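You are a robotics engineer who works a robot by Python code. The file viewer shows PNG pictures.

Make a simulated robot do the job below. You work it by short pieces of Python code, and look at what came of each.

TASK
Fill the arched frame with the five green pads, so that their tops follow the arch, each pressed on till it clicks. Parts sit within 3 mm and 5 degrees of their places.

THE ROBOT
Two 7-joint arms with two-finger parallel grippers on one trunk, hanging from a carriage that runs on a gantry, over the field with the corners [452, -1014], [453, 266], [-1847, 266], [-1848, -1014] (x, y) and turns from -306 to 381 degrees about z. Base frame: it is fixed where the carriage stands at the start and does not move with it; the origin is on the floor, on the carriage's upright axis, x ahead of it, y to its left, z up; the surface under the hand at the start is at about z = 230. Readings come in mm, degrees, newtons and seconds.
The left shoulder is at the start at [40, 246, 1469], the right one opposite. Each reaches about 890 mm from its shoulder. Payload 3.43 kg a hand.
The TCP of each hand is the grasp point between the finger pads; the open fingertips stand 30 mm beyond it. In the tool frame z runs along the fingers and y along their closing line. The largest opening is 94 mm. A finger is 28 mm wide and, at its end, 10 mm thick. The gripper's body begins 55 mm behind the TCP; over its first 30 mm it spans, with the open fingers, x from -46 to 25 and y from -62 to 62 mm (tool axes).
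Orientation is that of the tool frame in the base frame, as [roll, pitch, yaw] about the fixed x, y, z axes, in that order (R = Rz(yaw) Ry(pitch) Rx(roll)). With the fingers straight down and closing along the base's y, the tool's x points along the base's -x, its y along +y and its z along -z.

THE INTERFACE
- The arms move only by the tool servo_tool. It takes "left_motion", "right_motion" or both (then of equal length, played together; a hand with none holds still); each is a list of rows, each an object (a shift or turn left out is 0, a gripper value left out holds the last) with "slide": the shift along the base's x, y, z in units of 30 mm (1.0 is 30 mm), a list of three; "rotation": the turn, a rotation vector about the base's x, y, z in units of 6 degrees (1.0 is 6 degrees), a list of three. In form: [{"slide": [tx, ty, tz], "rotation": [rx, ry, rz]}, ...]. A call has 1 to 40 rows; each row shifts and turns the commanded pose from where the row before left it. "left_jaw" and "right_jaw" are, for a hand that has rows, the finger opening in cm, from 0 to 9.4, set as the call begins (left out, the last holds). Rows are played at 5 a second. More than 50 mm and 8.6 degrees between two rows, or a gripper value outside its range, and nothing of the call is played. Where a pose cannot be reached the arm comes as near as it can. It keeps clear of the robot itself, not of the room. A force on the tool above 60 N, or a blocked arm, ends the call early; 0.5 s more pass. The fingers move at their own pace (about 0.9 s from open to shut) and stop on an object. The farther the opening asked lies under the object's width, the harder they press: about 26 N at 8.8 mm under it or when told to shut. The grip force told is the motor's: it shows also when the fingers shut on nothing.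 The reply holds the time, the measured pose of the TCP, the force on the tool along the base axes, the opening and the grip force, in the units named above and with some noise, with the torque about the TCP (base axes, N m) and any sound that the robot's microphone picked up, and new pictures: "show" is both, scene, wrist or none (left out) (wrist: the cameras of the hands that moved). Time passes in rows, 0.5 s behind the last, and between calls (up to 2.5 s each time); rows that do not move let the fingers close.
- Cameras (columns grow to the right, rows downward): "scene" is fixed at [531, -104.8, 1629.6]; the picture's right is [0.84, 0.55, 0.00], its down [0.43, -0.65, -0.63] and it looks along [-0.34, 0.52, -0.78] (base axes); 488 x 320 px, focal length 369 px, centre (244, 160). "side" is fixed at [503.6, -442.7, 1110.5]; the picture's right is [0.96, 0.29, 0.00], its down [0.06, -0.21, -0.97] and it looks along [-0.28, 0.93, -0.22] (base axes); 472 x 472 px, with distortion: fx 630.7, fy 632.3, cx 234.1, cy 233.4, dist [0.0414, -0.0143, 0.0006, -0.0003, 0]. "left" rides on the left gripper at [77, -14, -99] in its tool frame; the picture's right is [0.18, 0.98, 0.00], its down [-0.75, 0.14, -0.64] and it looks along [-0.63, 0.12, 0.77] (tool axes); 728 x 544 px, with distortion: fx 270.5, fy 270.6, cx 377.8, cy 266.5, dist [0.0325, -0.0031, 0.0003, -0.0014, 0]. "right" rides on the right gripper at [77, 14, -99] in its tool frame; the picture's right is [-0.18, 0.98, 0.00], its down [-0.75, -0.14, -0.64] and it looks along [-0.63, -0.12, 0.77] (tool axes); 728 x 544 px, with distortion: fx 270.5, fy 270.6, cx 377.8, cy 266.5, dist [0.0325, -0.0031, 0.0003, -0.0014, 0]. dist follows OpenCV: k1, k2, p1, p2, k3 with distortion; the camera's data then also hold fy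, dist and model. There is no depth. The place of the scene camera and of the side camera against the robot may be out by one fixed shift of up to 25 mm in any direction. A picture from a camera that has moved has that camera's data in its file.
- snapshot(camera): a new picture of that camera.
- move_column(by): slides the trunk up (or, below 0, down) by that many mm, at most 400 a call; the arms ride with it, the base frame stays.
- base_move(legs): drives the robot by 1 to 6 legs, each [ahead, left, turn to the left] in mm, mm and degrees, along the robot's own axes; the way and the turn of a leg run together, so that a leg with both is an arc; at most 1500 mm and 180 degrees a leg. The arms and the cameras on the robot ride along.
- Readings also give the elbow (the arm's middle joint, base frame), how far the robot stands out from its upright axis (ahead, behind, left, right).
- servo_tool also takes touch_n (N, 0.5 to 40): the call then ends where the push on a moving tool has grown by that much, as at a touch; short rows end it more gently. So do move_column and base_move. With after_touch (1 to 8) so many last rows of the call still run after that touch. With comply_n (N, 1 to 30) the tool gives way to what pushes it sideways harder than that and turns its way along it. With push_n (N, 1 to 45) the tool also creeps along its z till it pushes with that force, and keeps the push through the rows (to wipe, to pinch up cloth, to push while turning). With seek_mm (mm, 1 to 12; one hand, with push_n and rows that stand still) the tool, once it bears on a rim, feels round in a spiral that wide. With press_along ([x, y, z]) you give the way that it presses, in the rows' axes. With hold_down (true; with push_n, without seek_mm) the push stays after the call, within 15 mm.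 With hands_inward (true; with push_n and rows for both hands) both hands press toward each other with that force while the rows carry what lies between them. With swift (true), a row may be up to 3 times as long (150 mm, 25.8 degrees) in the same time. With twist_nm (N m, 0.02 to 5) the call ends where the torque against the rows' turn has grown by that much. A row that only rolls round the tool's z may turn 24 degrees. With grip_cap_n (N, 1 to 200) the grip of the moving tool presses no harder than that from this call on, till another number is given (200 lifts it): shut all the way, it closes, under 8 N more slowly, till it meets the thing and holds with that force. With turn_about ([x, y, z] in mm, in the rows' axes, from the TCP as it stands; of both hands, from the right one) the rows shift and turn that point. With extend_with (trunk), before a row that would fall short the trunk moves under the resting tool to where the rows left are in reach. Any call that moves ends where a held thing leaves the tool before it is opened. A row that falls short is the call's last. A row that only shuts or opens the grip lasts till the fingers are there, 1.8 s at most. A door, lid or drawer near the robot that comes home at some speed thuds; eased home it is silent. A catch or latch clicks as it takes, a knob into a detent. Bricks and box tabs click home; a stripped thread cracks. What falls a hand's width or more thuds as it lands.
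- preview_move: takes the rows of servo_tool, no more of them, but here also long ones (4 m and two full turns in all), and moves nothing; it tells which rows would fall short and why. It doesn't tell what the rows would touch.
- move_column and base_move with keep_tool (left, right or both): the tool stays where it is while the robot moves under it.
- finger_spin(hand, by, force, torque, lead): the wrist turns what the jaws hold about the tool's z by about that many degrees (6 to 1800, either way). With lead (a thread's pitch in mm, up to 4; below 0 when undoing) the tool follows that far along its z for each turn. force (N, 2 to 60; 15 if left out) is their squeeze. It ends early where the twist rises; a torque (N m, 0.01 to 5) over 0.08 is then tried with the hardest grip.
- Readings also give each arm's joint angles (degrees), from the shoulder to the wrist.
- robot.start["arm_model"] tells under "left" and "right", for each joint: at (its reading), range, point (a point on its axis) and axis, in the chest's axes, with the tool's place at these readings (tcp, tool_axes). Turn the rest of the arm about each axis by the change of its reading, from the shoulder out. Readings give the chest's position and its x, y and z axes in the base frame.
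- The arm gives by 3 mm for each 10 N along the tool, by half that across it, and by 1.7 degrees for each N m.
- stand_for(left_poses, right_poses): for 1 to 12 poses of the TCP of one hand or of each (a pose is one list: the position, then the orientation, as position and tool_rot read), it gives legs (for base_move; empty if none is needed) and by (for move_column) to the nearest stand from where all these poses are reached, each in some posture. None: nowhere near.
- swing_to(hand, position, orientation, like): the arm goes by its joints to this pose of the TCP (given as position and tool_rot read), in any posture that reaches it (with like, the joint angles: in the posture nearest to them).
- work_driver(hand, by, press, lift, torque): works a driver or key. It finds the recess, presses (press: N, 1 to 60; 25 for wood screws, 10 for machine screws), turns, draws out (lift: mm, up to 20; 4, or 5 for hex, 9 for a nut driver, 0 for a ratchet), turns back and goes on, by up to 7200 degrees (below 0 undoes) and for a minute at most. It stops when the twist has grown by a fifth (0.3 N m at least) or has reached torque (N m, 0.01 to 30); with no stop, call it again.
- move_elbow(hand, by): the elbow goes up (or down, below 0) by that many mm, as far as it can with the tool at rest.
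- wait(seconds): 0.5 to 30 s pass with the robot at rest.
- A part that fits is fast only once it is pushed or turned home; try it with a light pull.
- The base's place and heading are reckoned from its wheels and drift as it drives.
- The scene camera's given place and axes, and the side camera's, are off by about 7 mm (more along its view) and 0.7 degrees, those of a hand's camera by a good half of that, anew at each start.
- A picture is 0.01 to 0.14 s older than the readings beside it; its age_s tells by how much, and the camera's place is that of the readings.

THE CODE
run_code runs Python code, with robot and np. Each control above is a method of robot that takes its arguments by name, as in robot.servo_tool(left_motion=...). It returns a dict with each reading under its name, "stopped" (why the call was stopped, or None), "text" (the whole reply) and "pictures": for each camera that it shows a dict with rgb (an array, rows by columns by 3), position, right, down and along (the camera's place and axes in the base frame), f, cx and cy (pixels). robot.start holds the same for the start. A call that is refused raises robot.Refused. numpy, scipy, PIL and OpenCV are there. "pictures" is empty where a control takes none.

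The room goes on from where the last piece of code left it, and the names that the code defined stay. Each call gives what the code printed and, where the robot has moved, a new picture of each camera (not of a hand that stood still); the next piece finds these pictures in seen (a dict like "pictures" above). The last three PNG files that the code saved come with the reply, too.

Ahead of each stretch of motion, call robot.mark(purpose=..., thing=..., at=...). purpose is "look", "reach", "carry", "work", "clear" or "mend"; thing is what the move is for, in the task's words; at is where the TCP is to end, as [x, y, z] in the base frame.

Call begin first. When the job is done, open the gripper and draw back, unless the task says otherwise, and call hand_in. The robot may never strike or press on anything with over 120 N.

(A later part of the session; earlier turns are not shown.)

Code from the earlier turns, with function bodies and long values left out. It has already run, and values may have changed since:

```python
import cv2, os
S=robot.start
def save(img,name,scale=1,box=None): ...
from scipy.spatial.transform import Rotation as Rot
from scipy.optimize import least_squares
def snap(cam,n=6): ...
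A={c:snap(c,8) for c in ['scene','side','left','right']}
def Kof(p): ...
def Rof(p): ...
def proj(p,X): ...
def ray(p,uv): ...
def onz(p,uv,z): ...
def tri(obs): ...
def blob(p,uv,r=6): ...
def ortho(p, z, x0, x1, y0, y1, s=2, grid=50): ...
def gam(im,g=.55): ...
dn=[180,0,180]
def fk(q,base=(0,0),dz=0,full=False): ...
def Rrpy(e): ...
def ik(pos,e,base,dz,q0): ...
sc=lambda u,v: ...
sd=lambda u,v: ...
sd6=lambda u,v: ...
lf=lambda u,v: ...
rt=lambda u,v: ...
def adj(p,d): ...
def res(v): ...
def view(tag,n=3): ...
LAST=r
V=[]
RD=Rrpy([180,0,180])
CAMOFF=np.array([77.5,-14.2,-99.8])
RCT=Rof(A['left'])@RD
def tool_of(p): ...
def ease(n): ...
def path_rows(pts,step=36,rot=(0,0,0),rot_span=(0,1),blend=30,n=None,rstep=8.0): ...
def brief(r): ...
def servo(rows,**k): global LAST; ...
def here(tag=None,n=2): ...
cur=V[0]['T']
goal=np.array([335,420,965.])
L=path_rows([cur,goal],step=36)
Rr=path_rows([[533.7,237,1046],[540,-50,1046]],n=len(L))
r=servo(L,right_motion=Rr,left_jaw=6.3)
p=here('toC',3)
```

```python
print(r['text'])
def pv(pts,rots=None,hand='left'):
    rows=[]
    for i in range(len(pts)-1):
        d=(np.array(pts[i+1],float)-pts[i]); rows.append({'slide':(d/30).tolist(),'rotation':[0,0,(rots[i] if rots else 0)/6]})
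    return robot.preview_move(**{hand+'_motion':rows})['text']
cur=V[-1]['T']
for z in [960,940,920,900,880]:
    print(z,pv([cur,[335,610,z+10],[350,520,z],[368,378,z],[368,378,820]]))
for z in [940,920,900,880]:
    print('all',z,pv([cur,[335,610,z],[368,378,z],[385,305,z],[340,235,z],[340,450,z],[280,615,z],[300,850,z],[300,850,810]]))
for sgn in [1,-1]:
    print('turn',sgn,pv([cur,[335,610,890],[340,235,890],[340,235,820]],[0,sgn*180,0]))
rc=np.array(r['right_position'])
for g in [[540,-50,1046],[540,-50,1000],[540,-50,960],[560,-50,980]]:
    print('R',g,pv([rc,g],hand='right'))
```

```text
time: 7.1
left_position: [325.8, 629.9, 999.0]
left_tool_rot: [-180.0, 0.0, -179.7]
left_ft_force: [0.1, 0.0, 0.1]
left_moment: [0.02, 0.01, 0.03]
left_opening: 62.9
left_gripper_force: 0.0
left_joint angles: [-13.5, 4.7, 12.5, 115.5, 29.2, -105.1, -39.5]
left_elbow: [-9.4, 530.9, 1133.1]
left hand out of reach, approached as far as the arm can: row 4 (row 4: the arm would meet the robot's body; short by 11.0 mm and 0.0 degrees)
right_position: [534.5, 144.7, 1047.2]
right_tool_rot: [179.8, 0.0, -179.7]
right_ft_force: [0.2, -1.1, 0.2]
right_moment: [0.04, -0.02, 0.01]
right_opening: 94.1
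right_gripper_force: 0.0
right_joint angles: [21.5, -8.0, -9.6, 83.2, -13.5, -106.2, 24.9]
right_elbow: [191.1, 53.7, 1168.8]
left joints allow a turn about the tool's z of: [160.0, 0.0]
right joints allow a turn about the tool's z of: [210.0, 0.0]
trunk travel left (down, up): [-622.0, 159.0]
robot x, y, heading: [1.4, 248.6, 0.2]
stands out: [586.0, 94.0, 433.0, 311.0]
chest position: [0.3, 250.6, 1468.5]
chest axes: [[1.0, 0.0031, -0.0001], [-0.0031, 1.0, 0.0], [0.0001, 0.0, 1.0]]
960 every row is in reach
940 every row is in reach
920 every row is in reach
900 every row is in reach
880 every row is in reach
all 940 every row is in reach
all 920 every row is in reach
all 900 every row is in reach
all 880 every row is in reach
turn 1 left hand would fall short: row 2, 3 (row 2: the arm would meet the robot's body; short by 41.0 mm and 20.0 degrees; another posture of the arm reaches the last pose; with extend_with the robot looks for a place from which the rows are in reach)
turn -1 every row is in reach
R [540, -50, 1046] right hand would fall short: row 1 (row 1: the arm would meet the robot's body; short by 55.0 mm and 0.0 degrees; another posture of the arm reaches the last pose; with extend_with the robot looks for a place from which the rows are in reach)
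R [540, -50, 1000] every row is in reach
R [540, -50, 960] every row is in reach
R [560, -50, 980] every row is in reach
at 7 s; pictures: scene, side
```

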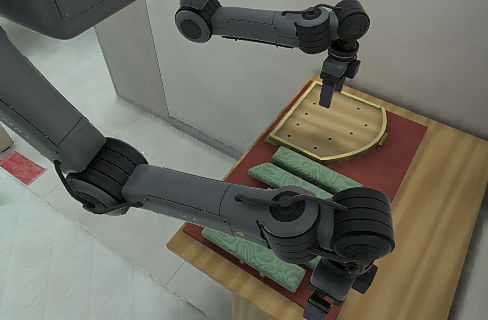

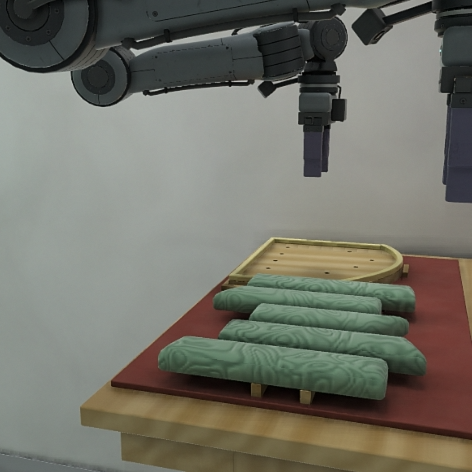

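```python
def go(rows,right=None,**k):
    a={'left_motion':rows}
    if right: a['right_motion']=right
    t=robot.preview_move(**a)['text']
    if 'every row is in reach' not in t: raise RuntimeError(t)
    if right: k['right_motion']=right
    return servo(rows,**k)
L=path_rows([cur,[335,605,955],[350,385,930]],step=36,blend=40); Rr=path_rows([rc,[560,-50,985]],n=len(L))
robot.mark(purpose="reach",thing="shortest green pad",at=[368,378,820])
r=go(L,Rr)
p=here('overC',3)
save(p['rgb'],'a.png',2,(0,0,728,400))
save(ortho(p,806,220,520,180,600,3.5),'b.png')
```

```text
t 9.5 pos [350.5, 386.2, 929.8] rot [179.9, 0.0, -179.7] F [-0.3, -0.8, 0.4] M [-0.01, -0.01, -0.02] open 62.9 grip 0.0 stopped None
   q [-6.9, 6.6, -29.3, 102.7, 33.8, -94.2, -3.8] chest z 1468.5 {"left joints allow a turn about the tool's z of": [250.0, -210.0], "right joints allow a turn about the tool's z of": [260.0, -240.0]}
   cam-derived tcp [350.76 385.44 931.35] rpy [179.97   0.03 179.99] view 2
at 9 s; pictures: scene, right, left, side, a.png, b.png
```

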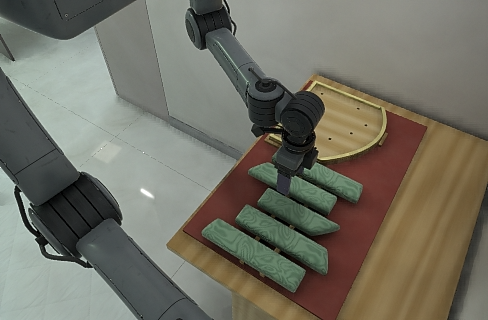

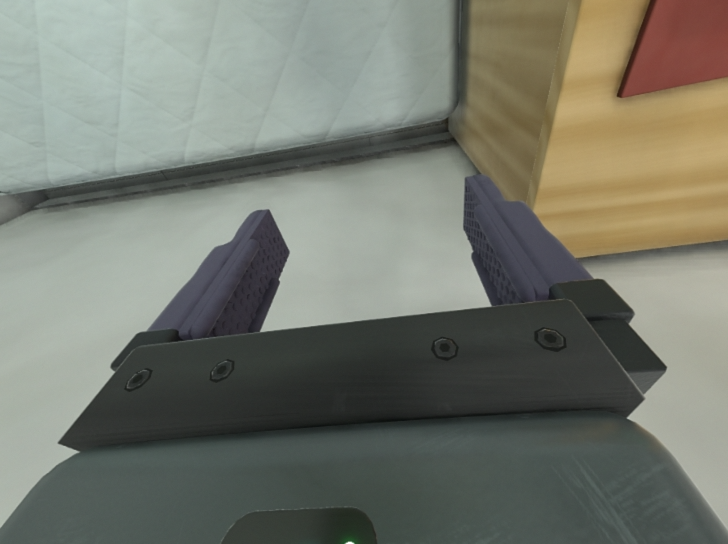

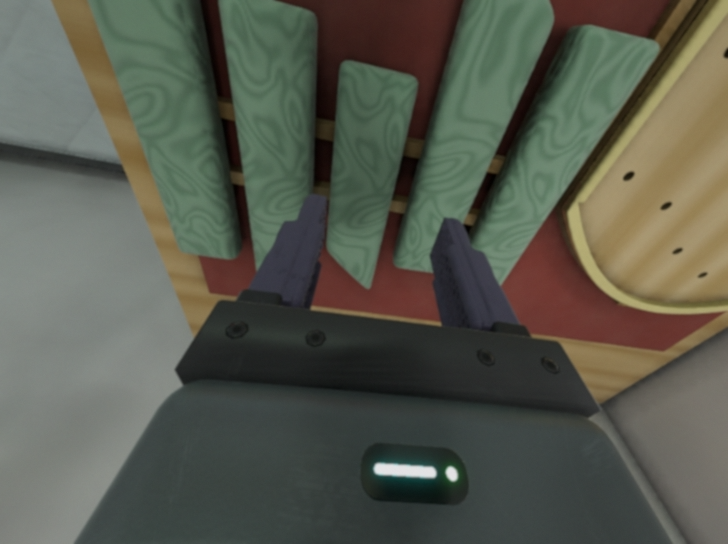

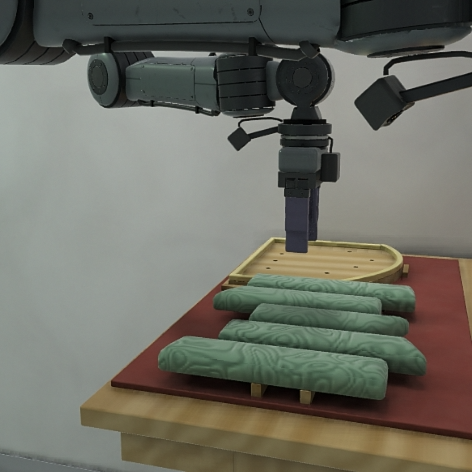

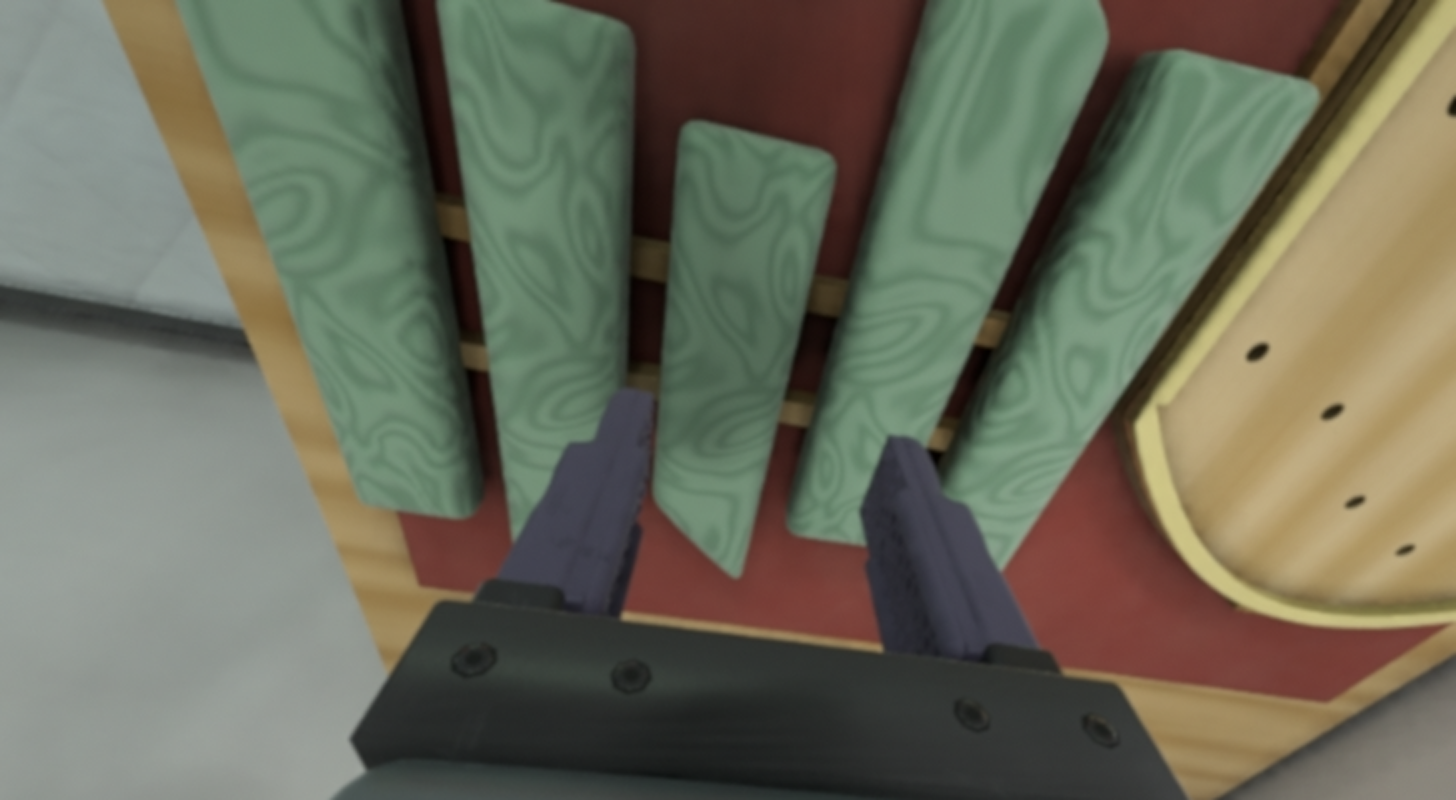

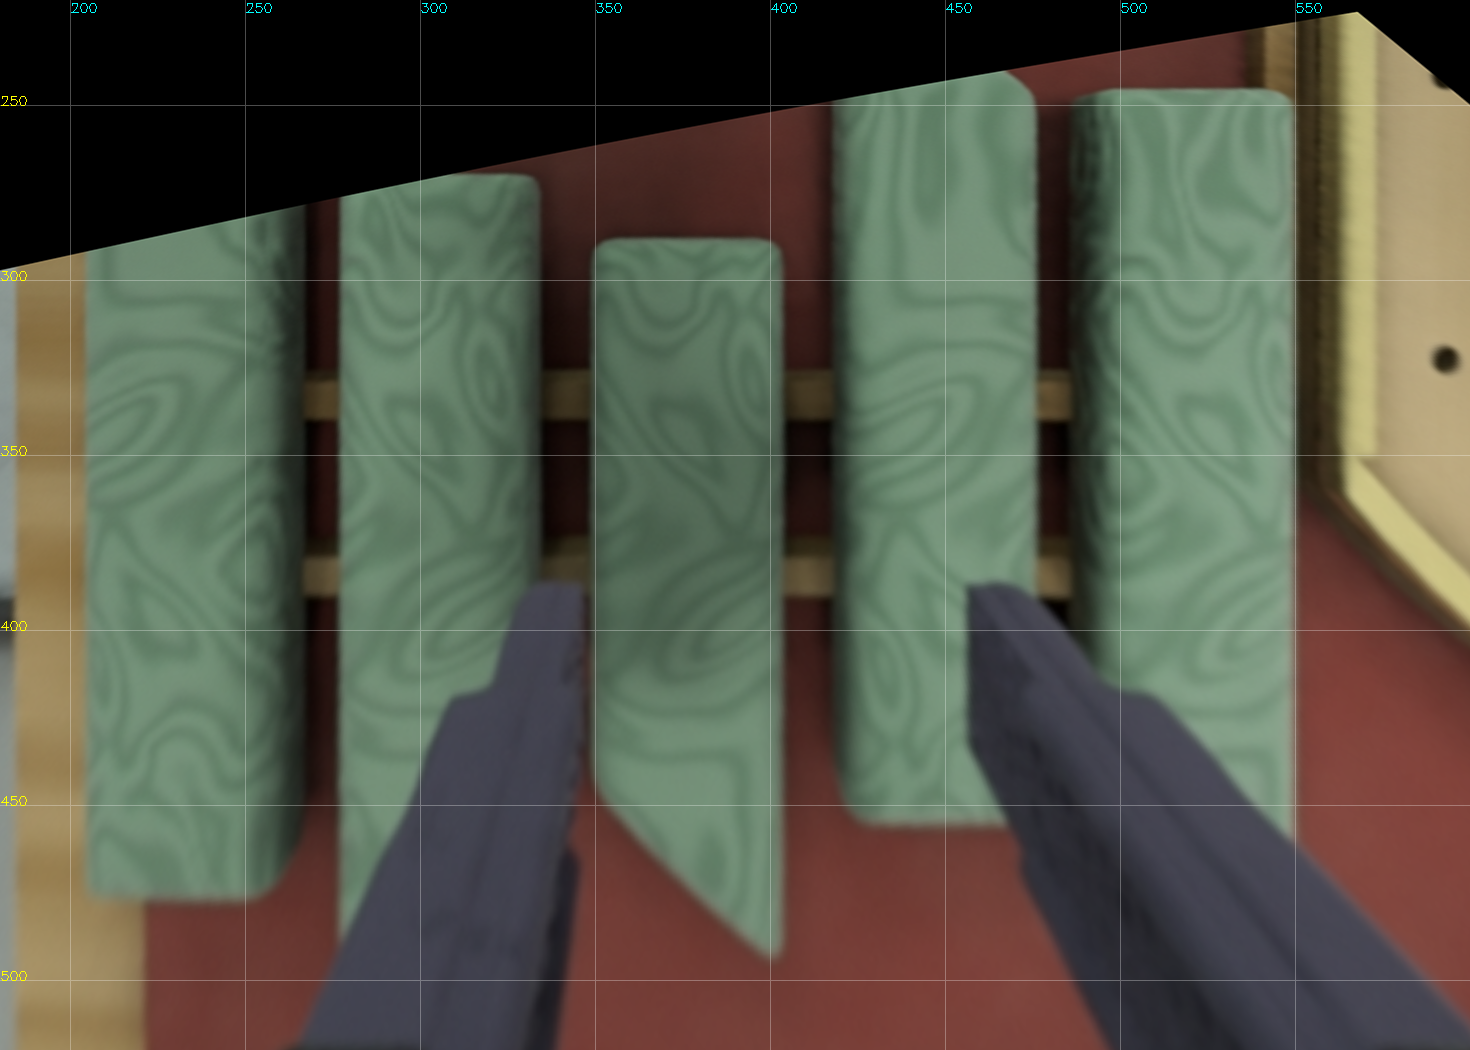

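```python
print(seen['left']['position'],V[-1]['position'])
v0=dict(A['left']); v0['tag']='start'; v0['tcp']=np.array(S['left_position']); v0['rot']=np.array(S['left_tool_rot']); v0['T'],v0['Rt']=tool_of(v0)
def crop(p,c,r=20,s=12,g=.7,marks=()):
    u,v=int(c[0]),int(c[1]); im=gam(p['flt'],g)[v-r:v+r,u-r:u+r]; im=cv2.resize(im,None,fx=s,fy=s,interpolation=cv2.INTER_CUBIC).copy()
    for k in range(-r,r):
        if (u+k)%5==0: x=int((k+r+.5)*s); cv2.line(im,(x,0),(x,8),(255,255,0),1); cv2.putText(im,str(u+k),(x-12,20),0,.4,(255,255,0),1)
        if (v+k)%5==0: y=int((k+r+.5)*s); cv2.line(im,(0,y),(8,y),(255,255,0),1); cv2.putText(im,str(v+k),(10,y+4),0,.4,(255,255,0),1)
    for m in marks: cv2.drawMarker(im,(int((m[0]-u+r+.5)*s),int((m[1]-v+r+.5)*s)),(255,0,0),cv2.MARKER_CROSS,10,1)
    return im
rows=[]
for p,o in [(v0,93.8),(V[1],62.9)]:
    F=np.array([[x,sy*(o/2+t),30] for sy in(-1,1) for x,t in[(14,0),(-14,0),(14,10)]]); uv=proj(p,p['T']+F@p['Rt'].T); print(uv.round(1).tolist())
    rows.append(np.hstack([crop(p,uv[:2].mean(0),32,10,marks=uv),crop(p,uv[3:5].mean(0),32,10,marks=uv)]))
save(np.vstack(rows),'a.png')
```

```text
[ 273.2  371.2 1031.1] [ 273.2  371.2 1031.1]
[[289.5, 186.3], [290.6, 233.1], [268.5, 182.5], [466.7, 217.4], [448.5, 257.5], [484.1, 220.4]]
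[[320.9, 192.0], [318.3, 237.5], [300.7, 188.3], [439.4, 212.7], [424.0, 253.8], [457.2, 215.8]]
at 9 s; pictures: a.png
```

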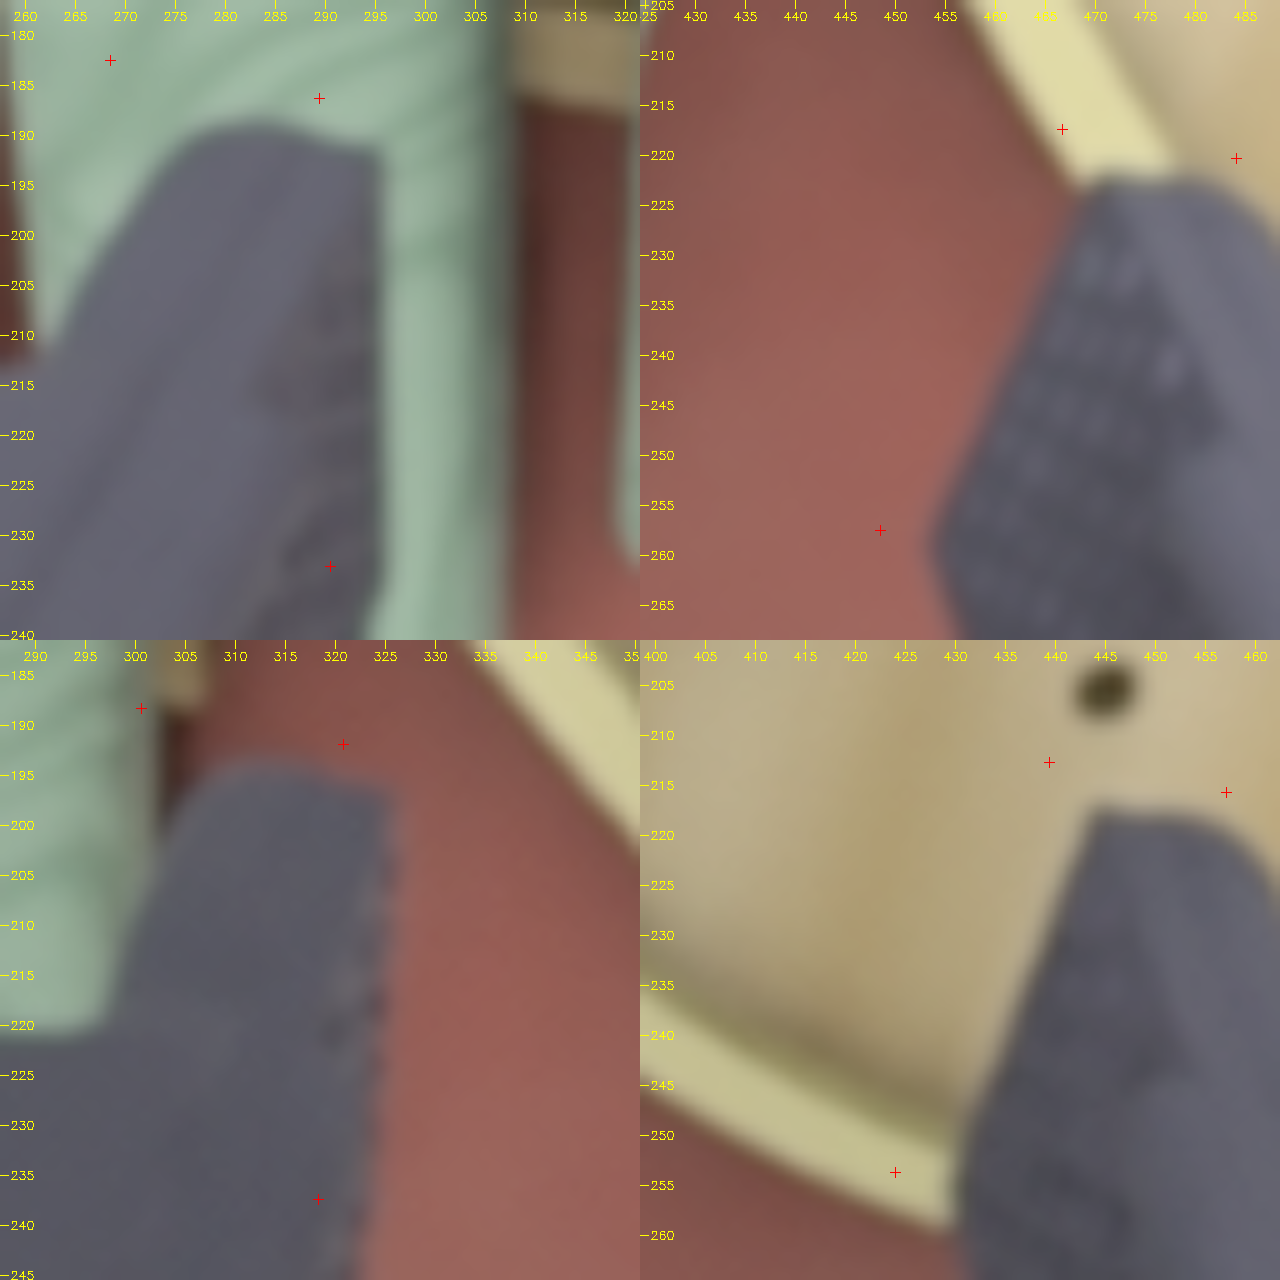

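```python
HN=['b0','b1','b2','b3','b4','t0','t1','t2','t3','t4']
HX=np.array([[234,615.7,781],[234,674.3,781],[234,733,781],[234,791.8,781],[234,850.5,781],[324.7,616,781],[344.7,674.3,781],[390.2,733.1,781],[415.3,791.9,781],[364.8,850.6,781]])
HE=np.zeros(6)
def cam(p,he=None,dp=None):
    he=HE if he is None else he; dp=p.get('dp',np.zeros(6)) if dp is None else dp
    Rt=Rot.from_rotvec(np.radians(dp[3:])).as_matrix()@p['Rt']; T=p['T']+dp[:3]
    q=dict(p); q['position']=T+Rt@(CAMOFF+he[:3]); R=RCT@Rot.from_rotvec(np.radians(he[3:])).as_matrix().T@Rt.T
    q['right'],q['down'],q['along']=R; q['Tc']=T; q['Rc']=Rt; return q
def samp(p,W,img=None):
    sh=W.shape[:-1]; uv=proj(p,W.reshape(-1,3)).reshape(sh+(2,)).astype(np.float32)
    img=p['flt'] if img is None else img
    return cv2.remap(img,uv[...,0],uv[...,1],cv2.INTER_CUBIC,borderValue=np.nan if img.ndim==2 else (np.nan,)*3)
def findhole(q,X,R=9):
    X=X.copy(); g=q['flt'][...,0].astype(np.float32)
    for it in range(4):
        Rr=R+5 if it==0 else R
        a=np.arange(-Rr,Rr+.01,.25); dx,dy=np.meshgrid(a,a,indexing='ij'); w=samp(q,np.stack([X[0]+dx,X[1]+dy,0*dx+X[2]],-1),g)
        rr=np.hypot(dx,dy); m=rr<=Rr
        if it>0 and np.isnan(w[rr<=R-2]).any(): return None
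        if np.isnan(w[m]).mean()>.5: return None
        ring=w[(rr>Rr-1.5)&m]; bg=np.nanmedian(ring); mn=np.nanmin(w[m])
        d=np.nan_to_num(np.clip((bg-w)/(bg-mn+1e-6)-.25,0,.4))*m
        if d.sum()==0: return None
        X[:2]+=[(d*dx).sum()/d.sum(),(d*dy).sum()/d.sum()]
    dia=2*np.sqrt((d>.25).sum()/16/np.pi)
    if np.nanstd(ring)>.12*bg or bg-mn<.35*bg or not 6<dia<11 or bg<70: return None
    return proj(q,X)[0],dia
def holes_in(p):
    q=cam(p); p['H']={}; ds=[]
    for j in range(10):
        uv=proj(q,HX[j])[0]
        if not(0<uv[0]<728 and 0<uv[1]<400): continue
        f=findhole(q,HX[j])
        if f is not None: p['H'][j]=f[0]; ds.append(round(f[1],1))
    print(p['tag'],[HN[j] for j in p['H']],ds)
BV=[v0]+V[:3]
for p in BV: holes_in(p)
FO=[(93.8,1,-1,(295.7,191.2)),(93.8,-1,-1,(295.9,235)),(93.8,1,1,(469.6,221.8)),(93.8,-1,1,(453.3,259)),(62.9,1,-1,(326.2,196.3)),(62.9,1,1,(443.5,216.8)),(62.9,-1,1,(429.2,255))]
PT=[] # extra tie points: dict(X=,obs=[(view,uv)])
def bundle(BV,PT=(),verbose=True):
    global HE,HX
    n=len(BV); idx={id(p):i for i,p in enumerate(BV)}
    def unpack(v):
        x0,y0,z0,yaw,pit=v[8:13]; loc=np.c_[np.r_[np.zeros(5),v[13:18]],np.tile(np.arange(5)*pit,2),np.zeros(10)]
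        return v[:6],v[6:8],loc@Rot.from_euler('z',yaw,degrees=True).as_matrix().T+[x0,y0,z0],v[18:18+6*n].reshape(n,6),v[18+6*n:].reshape(-1,3)
    tie=[[(k,uv) for k,t in enumerate(PT) for pp,uv in t['obs'] if pp is p] for p in BV]
    def f(v):
        he,fg,H,dp,X=unpack(v); r=[he[:3]/3,he[3:]/.35,[(fg[0]-13.3)/.7,fg[1]/.5]]
        for i,p in enumerate(BV):
            q=cam(p,he,dp[i]); js=list(p.get('H',{}))
            if js: r.append(((proj(q,H[js])-np.array([p['H'][j] for j in js]))/.15).ravel())
            if tie[i]: r.append(((proj(q,X[[k for k,_ in tie[i]]])-np.array([u for _,u in tie[i]]))/.3).ravel())
            k=2 if p['tag']=='start' else 1
            r+= [dp[i][:3]/(.6*k),dp[i][3:]/(.08*k)]
        q=cam(BV[0],he,np.zeros(6)); F=np.array([[sx*fg[0],sy*(o/2-fg[1]),30] for o,sx,sy,_ in FO])
        r.append(((proj(q,q['Tc']+F@q['Rc'].T)-np.array([u for *_,u in FO]))/.6).ravel())
        return np.concatenate(r)
    v=np.r_[HE,13.3,0,HX[0],0,58.7,HX[5:,0]-HX[0,0],np.concatenate([p.get('dp',np.zeros(6)) for p in BV]),np.ravel([t['X'] for t in PT])]
    s=least_squares(f,v,loss='soft_l1',x_scale='jac'); he,fg,H,dp,X=unpack(s.x); sd=np.sqrt(np.diag(np.linalg.pinv(s.jac.T@s.jac)))
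    HE=he.copy();HX=H.copy()
    for p,d in zip(BV,dp): p['dp']=d.copy()
    for t,x in zip(PT,X): t['X']=x.copy()
    print('rms',np.sqrt(np.mean(s.fun**2)).round(2),'HE',he.round(2),'+-',sd[:6].round(2),'finger',fg.round(2)); print('frame',s.x[8:18].round(2),'+-',sd[8:13].round(2))
    if verbose:
        for p in BV: print('  ',p['tag'],p['dp'].round(2))
    return s
s=bundle(BV)
# stereo profile across the pads
def prof(pa,pb,y,x0,x1,w=3,zs=np.arange(785,825,.25)):
    qa,qb=cam(pa),cam(pb); xs=np.arange(x0,x1,.7); ys=y+np.arange(-w,w+.1,.7); X,Y=np.meshgrid(xs,ys,indexing='ij'); sc=[]
    for z in zs:
        W=np.stack([X,Y,0*X+z],-1); a=samp(qa,W,pa['flt'][...,1].astype(np.float32)); b=samp(qb,W,pb['flt'][...,1].astype(np.float32))
        a=a-cv2.GaussianBlur(a,(1,0),0.1,sigmaY=10); b=b-cv2.GaussianBlur(b,(1,0),.1,sigmaY=10); m=~np.isnan(a+b)
        sc.append(np.corrcoef(a[m],b[m])[0,1])
    i=int(np.argmax(sc)); return zs[i],round(sc[i],2)
print('E',[(y,)+prof(v0,V[1],y,270,380,1.5) for y in range(496,548,3)])
print('D',[(y,)+prof(V[2],V[1],y,290,380,1.5) for y in range(426,474,3)])
print('C',[(y,)+prof(V[2],V[1],y,300,430,1.5) for y in range(356,404,3)])
```

```text
start ['b0', 'b1', 'b2', 'b3', 't0', 't1', 't2', 't3', 't4'] [np.float64(7.9), np.float64(8.1), np.float64(8.1), np.float64(8.0), np.float64(7.8), np.float64(7.7), np.float64(7.6), np.float64(7.5), np.float64(7.6)]
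overframe ['b1', 'b2', 'b3', 'b4', 't0', 't1', 't2', 't3', 't4'] [np.float64(7.9), np.float64(8.0), np.float64(8.2), np.float64(8.1), np.float64(7.9), np.float64(7.9), np.float64(7.5), np.float64(7.1), np.float64(7.6)]
toC ['b0', 'b1', 'b2', 'b3', 'b4', 't0', 't1', 't2', 't3', 't4'] [np.float64(8.1), np.float64(8.4), np.float64(8.2), np.float64(8.1), np.float64(8.2), np.float64(7.4), np.float64(7.5), np.float64(7.5), np.float64(7.4), np.float64(7.7)]
overC ['t0', 't1', 't2', 't3'] [np.float64(8.0), np.float64(7.9), np.float64(7.8), np.float64(7.8)]
rms 0.47 HE [ 1.71 -2.21 -0.1   0.25 -0.13  0.14] +- [0.81 0.37 1.27 0.09 0.1  0.14] finger [13.26 -0.11]
frame [236.9  612.69 781.28   0.03  58.    89.97 109.96 155.08 180.05 129.95] +- [0.97 0.56 1.57 0.14 0.17]
   start [ 0.9   0.1  -0.14 -0.04  0.01 -0.1 ]
   overframe [-0.49 -0.22  0.2   0.    0.03 -0.04]
   toC [ 0.6   0.27 -0.04  0.02 -0.09  0.02]
   overC [-0.24 -0.06 -0.11 -0.02  0.02  0.05]
E [(496, np.float64(804.5), np.float64(0.62)), (499, np.float64(808.25), np.float64(0.89)), (502, np.float64(809.25), np.float64(0.95)), (505, np.float64(809.75), np.float64(0.95)), (508, np.float64(810.25), np.float64(0.95)), (511, np.float64(810.5), np.float64(0.96)), (514, np.float64(810.5), np.float64(0.97)), (517, np.float64(810.5), np.float64(0.97)), (520, np.float64(810.5), np.float64(0.96)), (523, np.float64(810.5), np.float64(0.95)), (526, np.float64(810.25), np.float64(0.95)), (529, np.float64(810.5), np.float64(0.96)), (532, np.float64(810.25), np.float64(0.95)), (535, np.float64(809.75), np.float64(0.96)), (538, np.float64(809.25), np.float64(0.95)), (541, np.float64(808.5), np.float64(0.96)), (544, np.float64(807.25), np.float64(0.89)), (547, np.float64(806.0), np.float64(0.69))]
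D [(426, np.float64(808.0), np.float64(0.92)), (429, np.float64(808.75), np.float64(0.96)), (432, np.float64(809.5), np.float64(0.98)), (435, np.float64(810.0), np.float64(0.97)), (438, np.float64(810.5), np.float64(0.97)), (441, np.float64(810.5), np.float64(0.97)), (444, np.float64(810.5), np.float64(0.98)), (447, np.float64(810.5), np.float64(0.98)), (450, np.float64(810.5), np.float64(0.98)), (453, np.float64(810.5), np.float64(0.98)), (456, np.float64(810.5), np.float64(0.98)), (459, np.float64(810.25), np.float64(0.98)), (462, np.float64(809.5), np.float64(0.98)), (465, np.float64(809.0), np.float64(0.96)), (468, np.float64(808.25), np.float64(0.92)), (471, np.float64(806.0), np.float64(0.75))]
C [(356, np.float64(809.5), np.float64(0.87)), (359, np.float64(810.25), np.float64(0.92)), (362, np.float64(810.5), np.float64(0.93)), (365, np.float64(810.75), np.float64(0.92)), (368, np.float64(811.0), np.float64(0.91)), (371, np.float64(810.5), np.float64(0.92)), (374, np.float64(810.25), np.float64(0.92)), (377, np.float64(810.5), np.float64(0.93)), (380, np.float64(810.5), np.float64(0.93)), (383, np.float64(810.25), np.float64(0.95)), (386, np.float64(810.0), np.float64(0.95)), (389, np.float64(809.5), np.float64(0.93)), (392, np.float64(808.5), np.float64(0.91)), (395, np.float64(807.75), np.float64(0.89)), (398, np.float64(805.5), np.float64(0.76)), (401, np.float64(787.0), np.float64(0.44))]
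at 9 s; pictures: none, as the robot has not moved
```

```python
def green(p):
    f=p['flt']; return (f[...,1]-f[...,0]).astype(np.float32)
def edge(q,P0,P1,nrm,rng=5,img=None,sign=-1,n=25):
    # strongest step along nrm (outward) near the segment P0-P1; returns 3D points
    img=q['flt'][...,1].astype(np.float32) if img is None else img
    P0,P1,nrm=map(lambda a:np.array(a,float),(P0,P1,nrm)); t=np.linspace(0,1,n); o=np.arange(-rng,rng+.01,.1)
    B=P0+t[:,None]*(P1-P0); W=B[:,None]+o[None,:,None]*nrm; w=samp(q,W,img)
    g=np.gradient(cv2.GaussianBlur(w,(0,1),4,sigmaY=.01),axis=1); g=np.abs(g) if sign==0 else g*sign
    ok=~np.isnan(g).any(1); i=np.argmax(np.nan_to_num(g),1); return (B+o[i][:,None]*nrm)[ok]
ims=[]
for p in [v0,V[0],V[1]]:
    ims.append(ortho(cam(p),793,180,490,560,910,2,grid=0))
save(np.vstack([np.hstack(ims[:2]),np.hstack([ims[2],ortho(cam(V[2]),793,180,490,560,910,2,grid=0)])]),'a.png')
for p in BV:
    q=cam(p); c=q['position']; print(p['tag'],c.round(1))
    ys=np.arange(555,600,.25); xs=np.arange(270,330,2.); X,Y=np.meshgrid(xs,ys,indexing='ij'); w=np.nanmean(samp(q,np.stack([X,Y,0*X+793],-1),q['flt'][...,1].astype(np.float32)),0); g=np.gradient(w)
    from scipy.signal import find_peaks
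    pk,_=find_peaks(np.abs(g),height=1.); print('  rim0',[(ys[i],round(float(g[i]),1)) for i in pk])
    ys=np.arange(855,900,.25); X,Y=np.meshgrid(np.arange(330,400,2.),ys,indexing='ij'); w=np.nanmean(samp(q,np.stack([X,Y,0*X+793],-1),q['flt'][...,1].astype(np.float32)),0); g=np.gradient(w)
    pk,_=find_peaks(np.abs(g),height=1.); print('  rim4',[(ys[i],round(float(g[i]),1)) for i in pk])
    xs=np.arange(180,215,.25); X,Y=np.meshgrid(xs,np.arange(700,860,2.),indexing='ij'); w=np.nanmean(samp(q,np.stack([X,Y,0*X+793],-1),q['flt'][...,1].astype(np.float32)),1); g=np.gradient(w)
    pk,_=find_peaks(np.abs(g),height=1.5); print('  rimb',[(xs[i],round(float(g[i]),1)) for i in pk])
save(ortho(cam(V[2]),797,220,520,180,600,3.5),'b.png')
save(ortho(cam(v0),797,220,520,180,600,3.5),'c.png')
```

```text
start [ 244.8  461.8 1112.7]
  rim0 [(np.float64(565.0), -5.0), (np.float64(568.25), 4.1), (np.float64(571.25), 7.9), (np.float64(581.0), -4.2), (np.float64(585.25), 1.0), (np.float64(586.25), 1.0)]
  rim4 [(np.float64(855.25), -1.3), (np.float64(856.5), -1.4), (np.float64(857.25), -1.4), (np.float64(858.0), -1.4), (np.float64(858.75), -1.3), (np.float64(871.0), 3.5), (np.float64(871.5), 3.4), (np.float64(882.75), -2.8)]
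  rimb [(np.float64(183.25), 17.1), (np.float64(190.5), 11.0), (np.float64(200.5), -7.2), (np.float64(202.0), -7.0), (np.float64(204.75), 4.0)]
overframe [ 243.   697.  1112.5]
  rim0 [(np.float64(568.0), 6.5), (np.float64(573.0), 8.4), (np.float64(583.0), -6.4), (np.float64(590.5), 2.3)]
  rim4 [(np.float64(865.5), -1.5), (np.float64(873.5), 4.5), (np.float64(884.75), -8.3), (np.float64(890.5), 5.0)]
code15:22: RuntimeWarning: Mean of empty slice
  xs=np.arange(180,215,.25); X,Y=np.meshgrid(xs,np.arange(700,860,2.),indexing='ij'); w=np.nanmean(samp(q,np.stack([X,Y,0*X+793],-1),q['flt'][...,1].astype(np.float32)),1); g=np.gradient(w)
  rimb [(np.float64(200.25), -6.8), (np.float64(202.0), -7.5), (np.float64(204.75), 3.1)]
toC [ 246.8  614.2 1098.6]
  rim0 [(np.float64(563.25), 5.4), (np.float64(572.25), 6.9), (np.float64(583.5), -6.3), (np.float64(587.75), 2.0)]
  rim4 [(np.float64(858.75), -1.0), (np.float64(860.0), -1.3), (np.float64(861.25), -1.4), (np.float64(862.5), -1.4), (np.float64(863.75), -1.4), (np.float64(872.0), 4.4), (np.float64(873.25), 4.3), (np.float64(883.25), -3.3), (np.float64(884.25), -3.0)]
  rimb [(np.float64(190.5), 12.5), (np.float64(200.5), -6.8), (np.float64(202.25), -7.1), (np.float64(205.0), 2.9)]
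overC [ 271.3  368.9 1031.1]
  rim0 [(np.float64(556.25), -9.7), (np.float64(563.75), 3.0), (np.float64(570.0), 6.4), (np.float64(570.75), 5.9), (np.float64(571.5), 5.1), (np.float64(580.5), -3.6), (np.float64(598.25), -1.5), (np.float64(598.75), -1.5)]
code15:20: RuntimeWarning: Mean of empty slice
  ys=np.arange(855,900,.25); X,Y=np.meshgrid(np.arange(330,400,2.),ys,indexing='ij'); w=np.nanmean(samp(q,np.stack([X,Y,0*X+793],-1),q['flt'][...,1].astype(np.float32)),0); g=np.gradient(w)
  rim4 []
  rimb []
at 9 s; pictures: a.png, b.png, c.png
```

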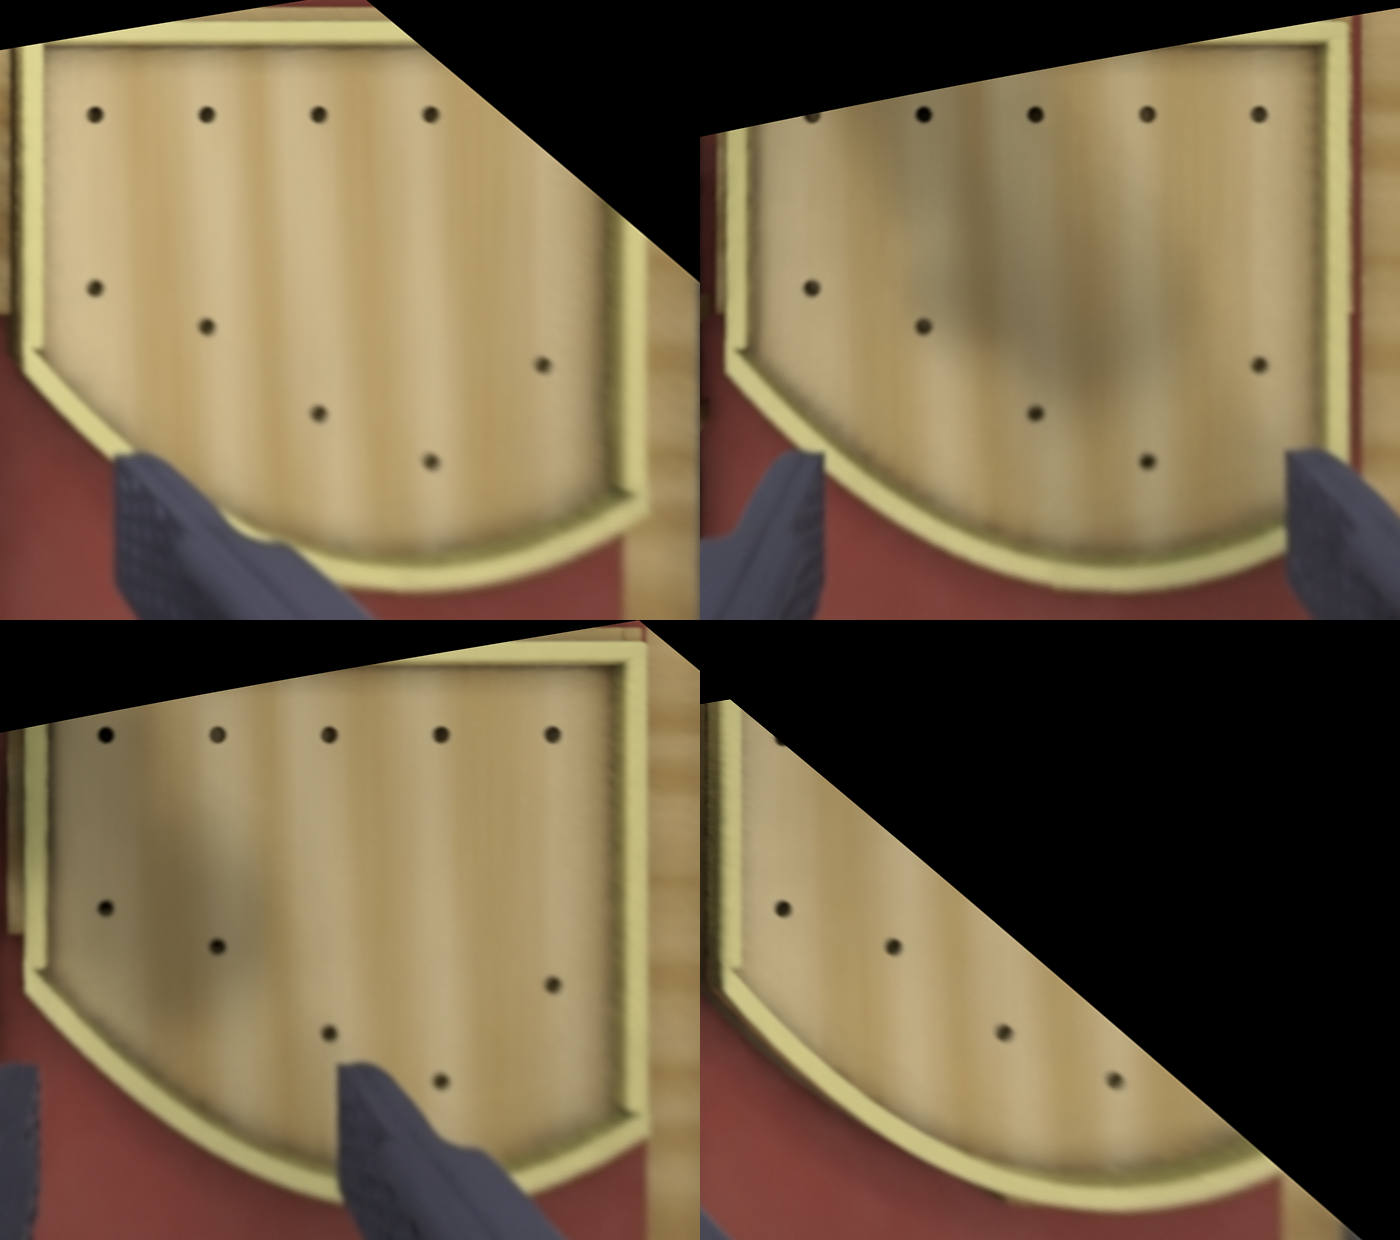

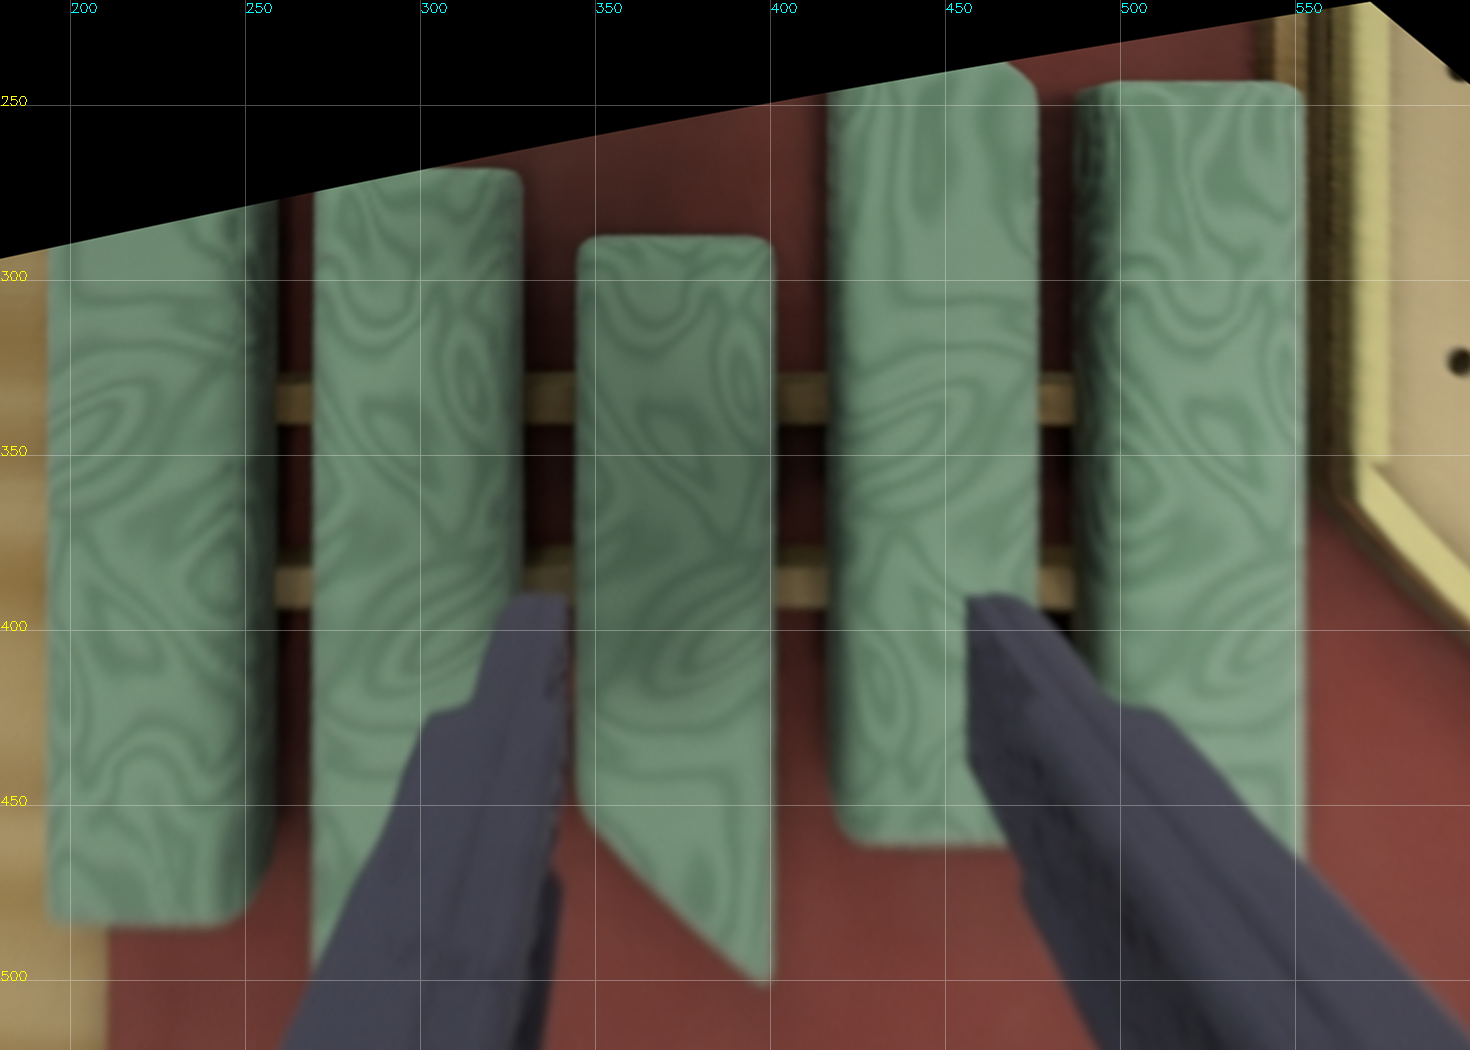

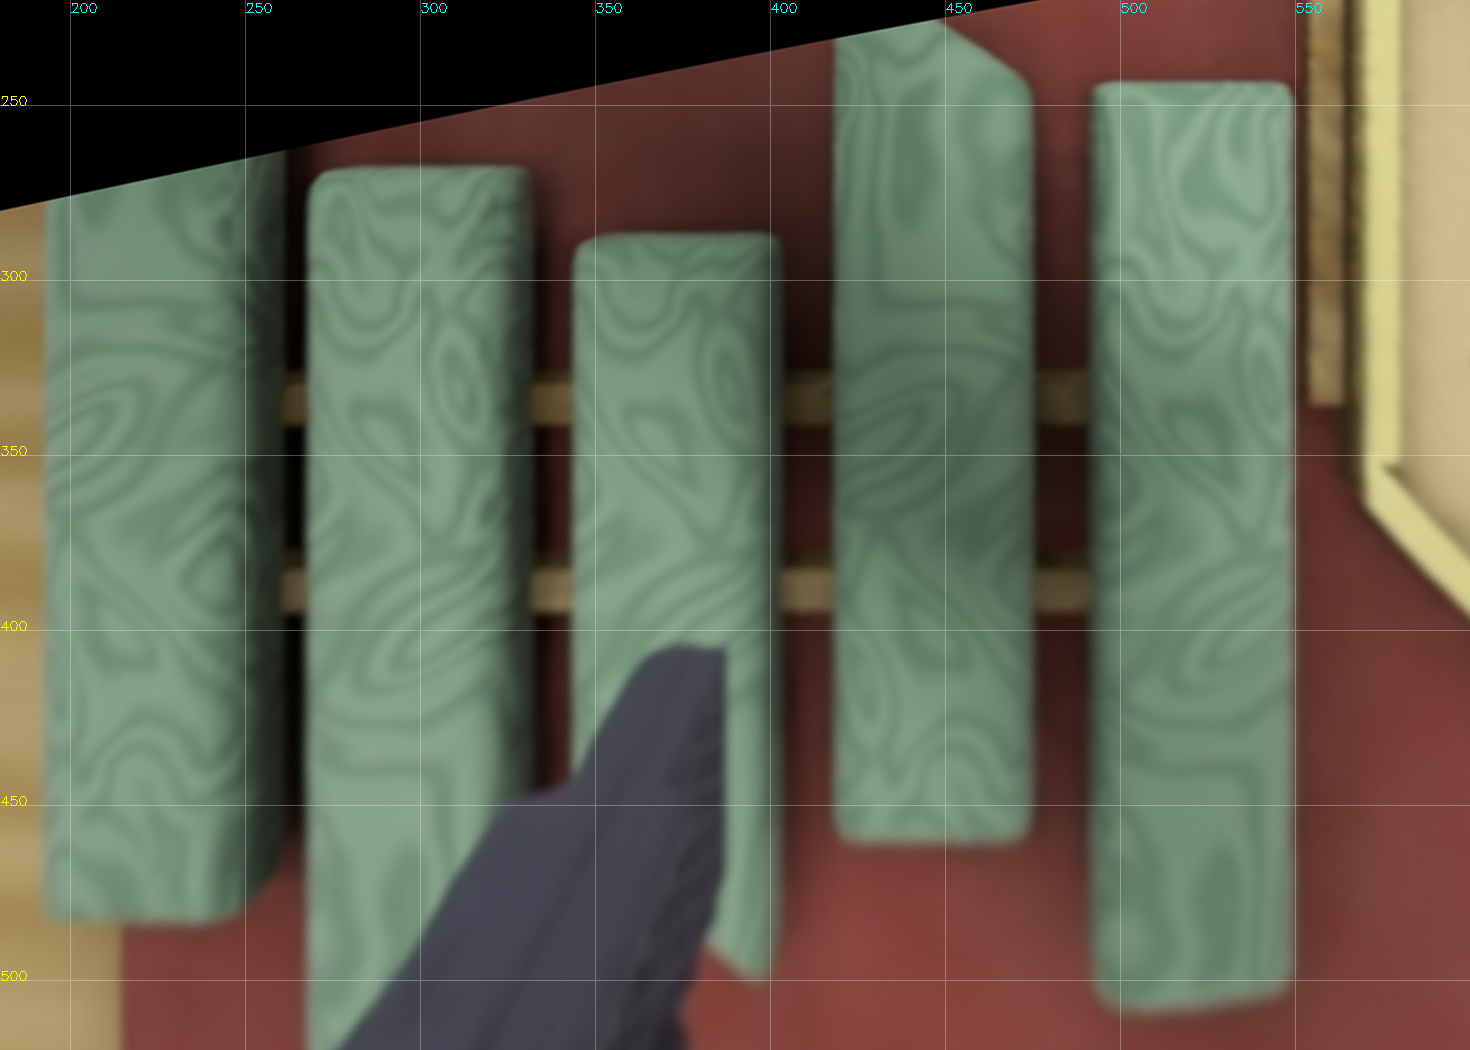

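```python
def now(): return cam(V[-1])['Tc']
robot.mark(purpose="reach",thing="shortest green pad",at=[367,373,822.5])
r=go(path_rows([now(),[367,373,875],[367,373,850]],step=25,blend=20))
p=here('aboveC',3); holes_in(p)
q=cam(p)
save(ortho(q,797,260,460,260,490,5,grid=10),'a.png')
def padedges(q,yc,x0,x1,z=797):
    out=[]
    for sg in(-1,1):
        E=edge(q,[x0,yc+sg*28.5,z],[x1,yc+sg*28.5,z],[0,sg,0],4); c=np.polyfit(E[:,0]-(x0+x1)/2,E[:,1],1); out.append((round(c[1],2),round(np.degrees(c[0]),2),round(np.std(E[:,1]-np.polyval(c,E[:,0]-(x0+x1)/2)),2)))
    return np.array(out)
print(padedges(q,373,297,352)); print(padedges(cam(V[2]),373,297,440))
for pp in [V[2],V[3]]:
    E=edge(cam(pp),[287,355,797],[287,391,797],[-1,0,0],4); print(len(E),E[:,0].mean().round(2))
```

```text
t 11.2 pos [367.3, 371.7, 849.6] rot [-180.0, 0.0, -179.7] F [1.0, 0.9, 0.4] M [-0.01, 0.0, 0.01] open 62.9 grip 0.0 stopped None
   q [-5.1, -4.2, -21.0, 84.0, 32.2, -79.2, -11.1] chest z 1468.5 {"left joints allow a turn about the tool's z of": [340.0, -40.0]}
   cam-derived tcp [367.69 372.03 848.97] rpy [-179.95    0.06 -179.92] view 3
aboveC [] []
[[344.78  -0.11   0.12]
 [401.4    0.03   0.12]]
[[344.4   -0.01   0.18]
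 [401.34  -0.1    0.19]]
25 287.08
25 287.92
at 11 s; pictures: scene, left, side, a.png
```

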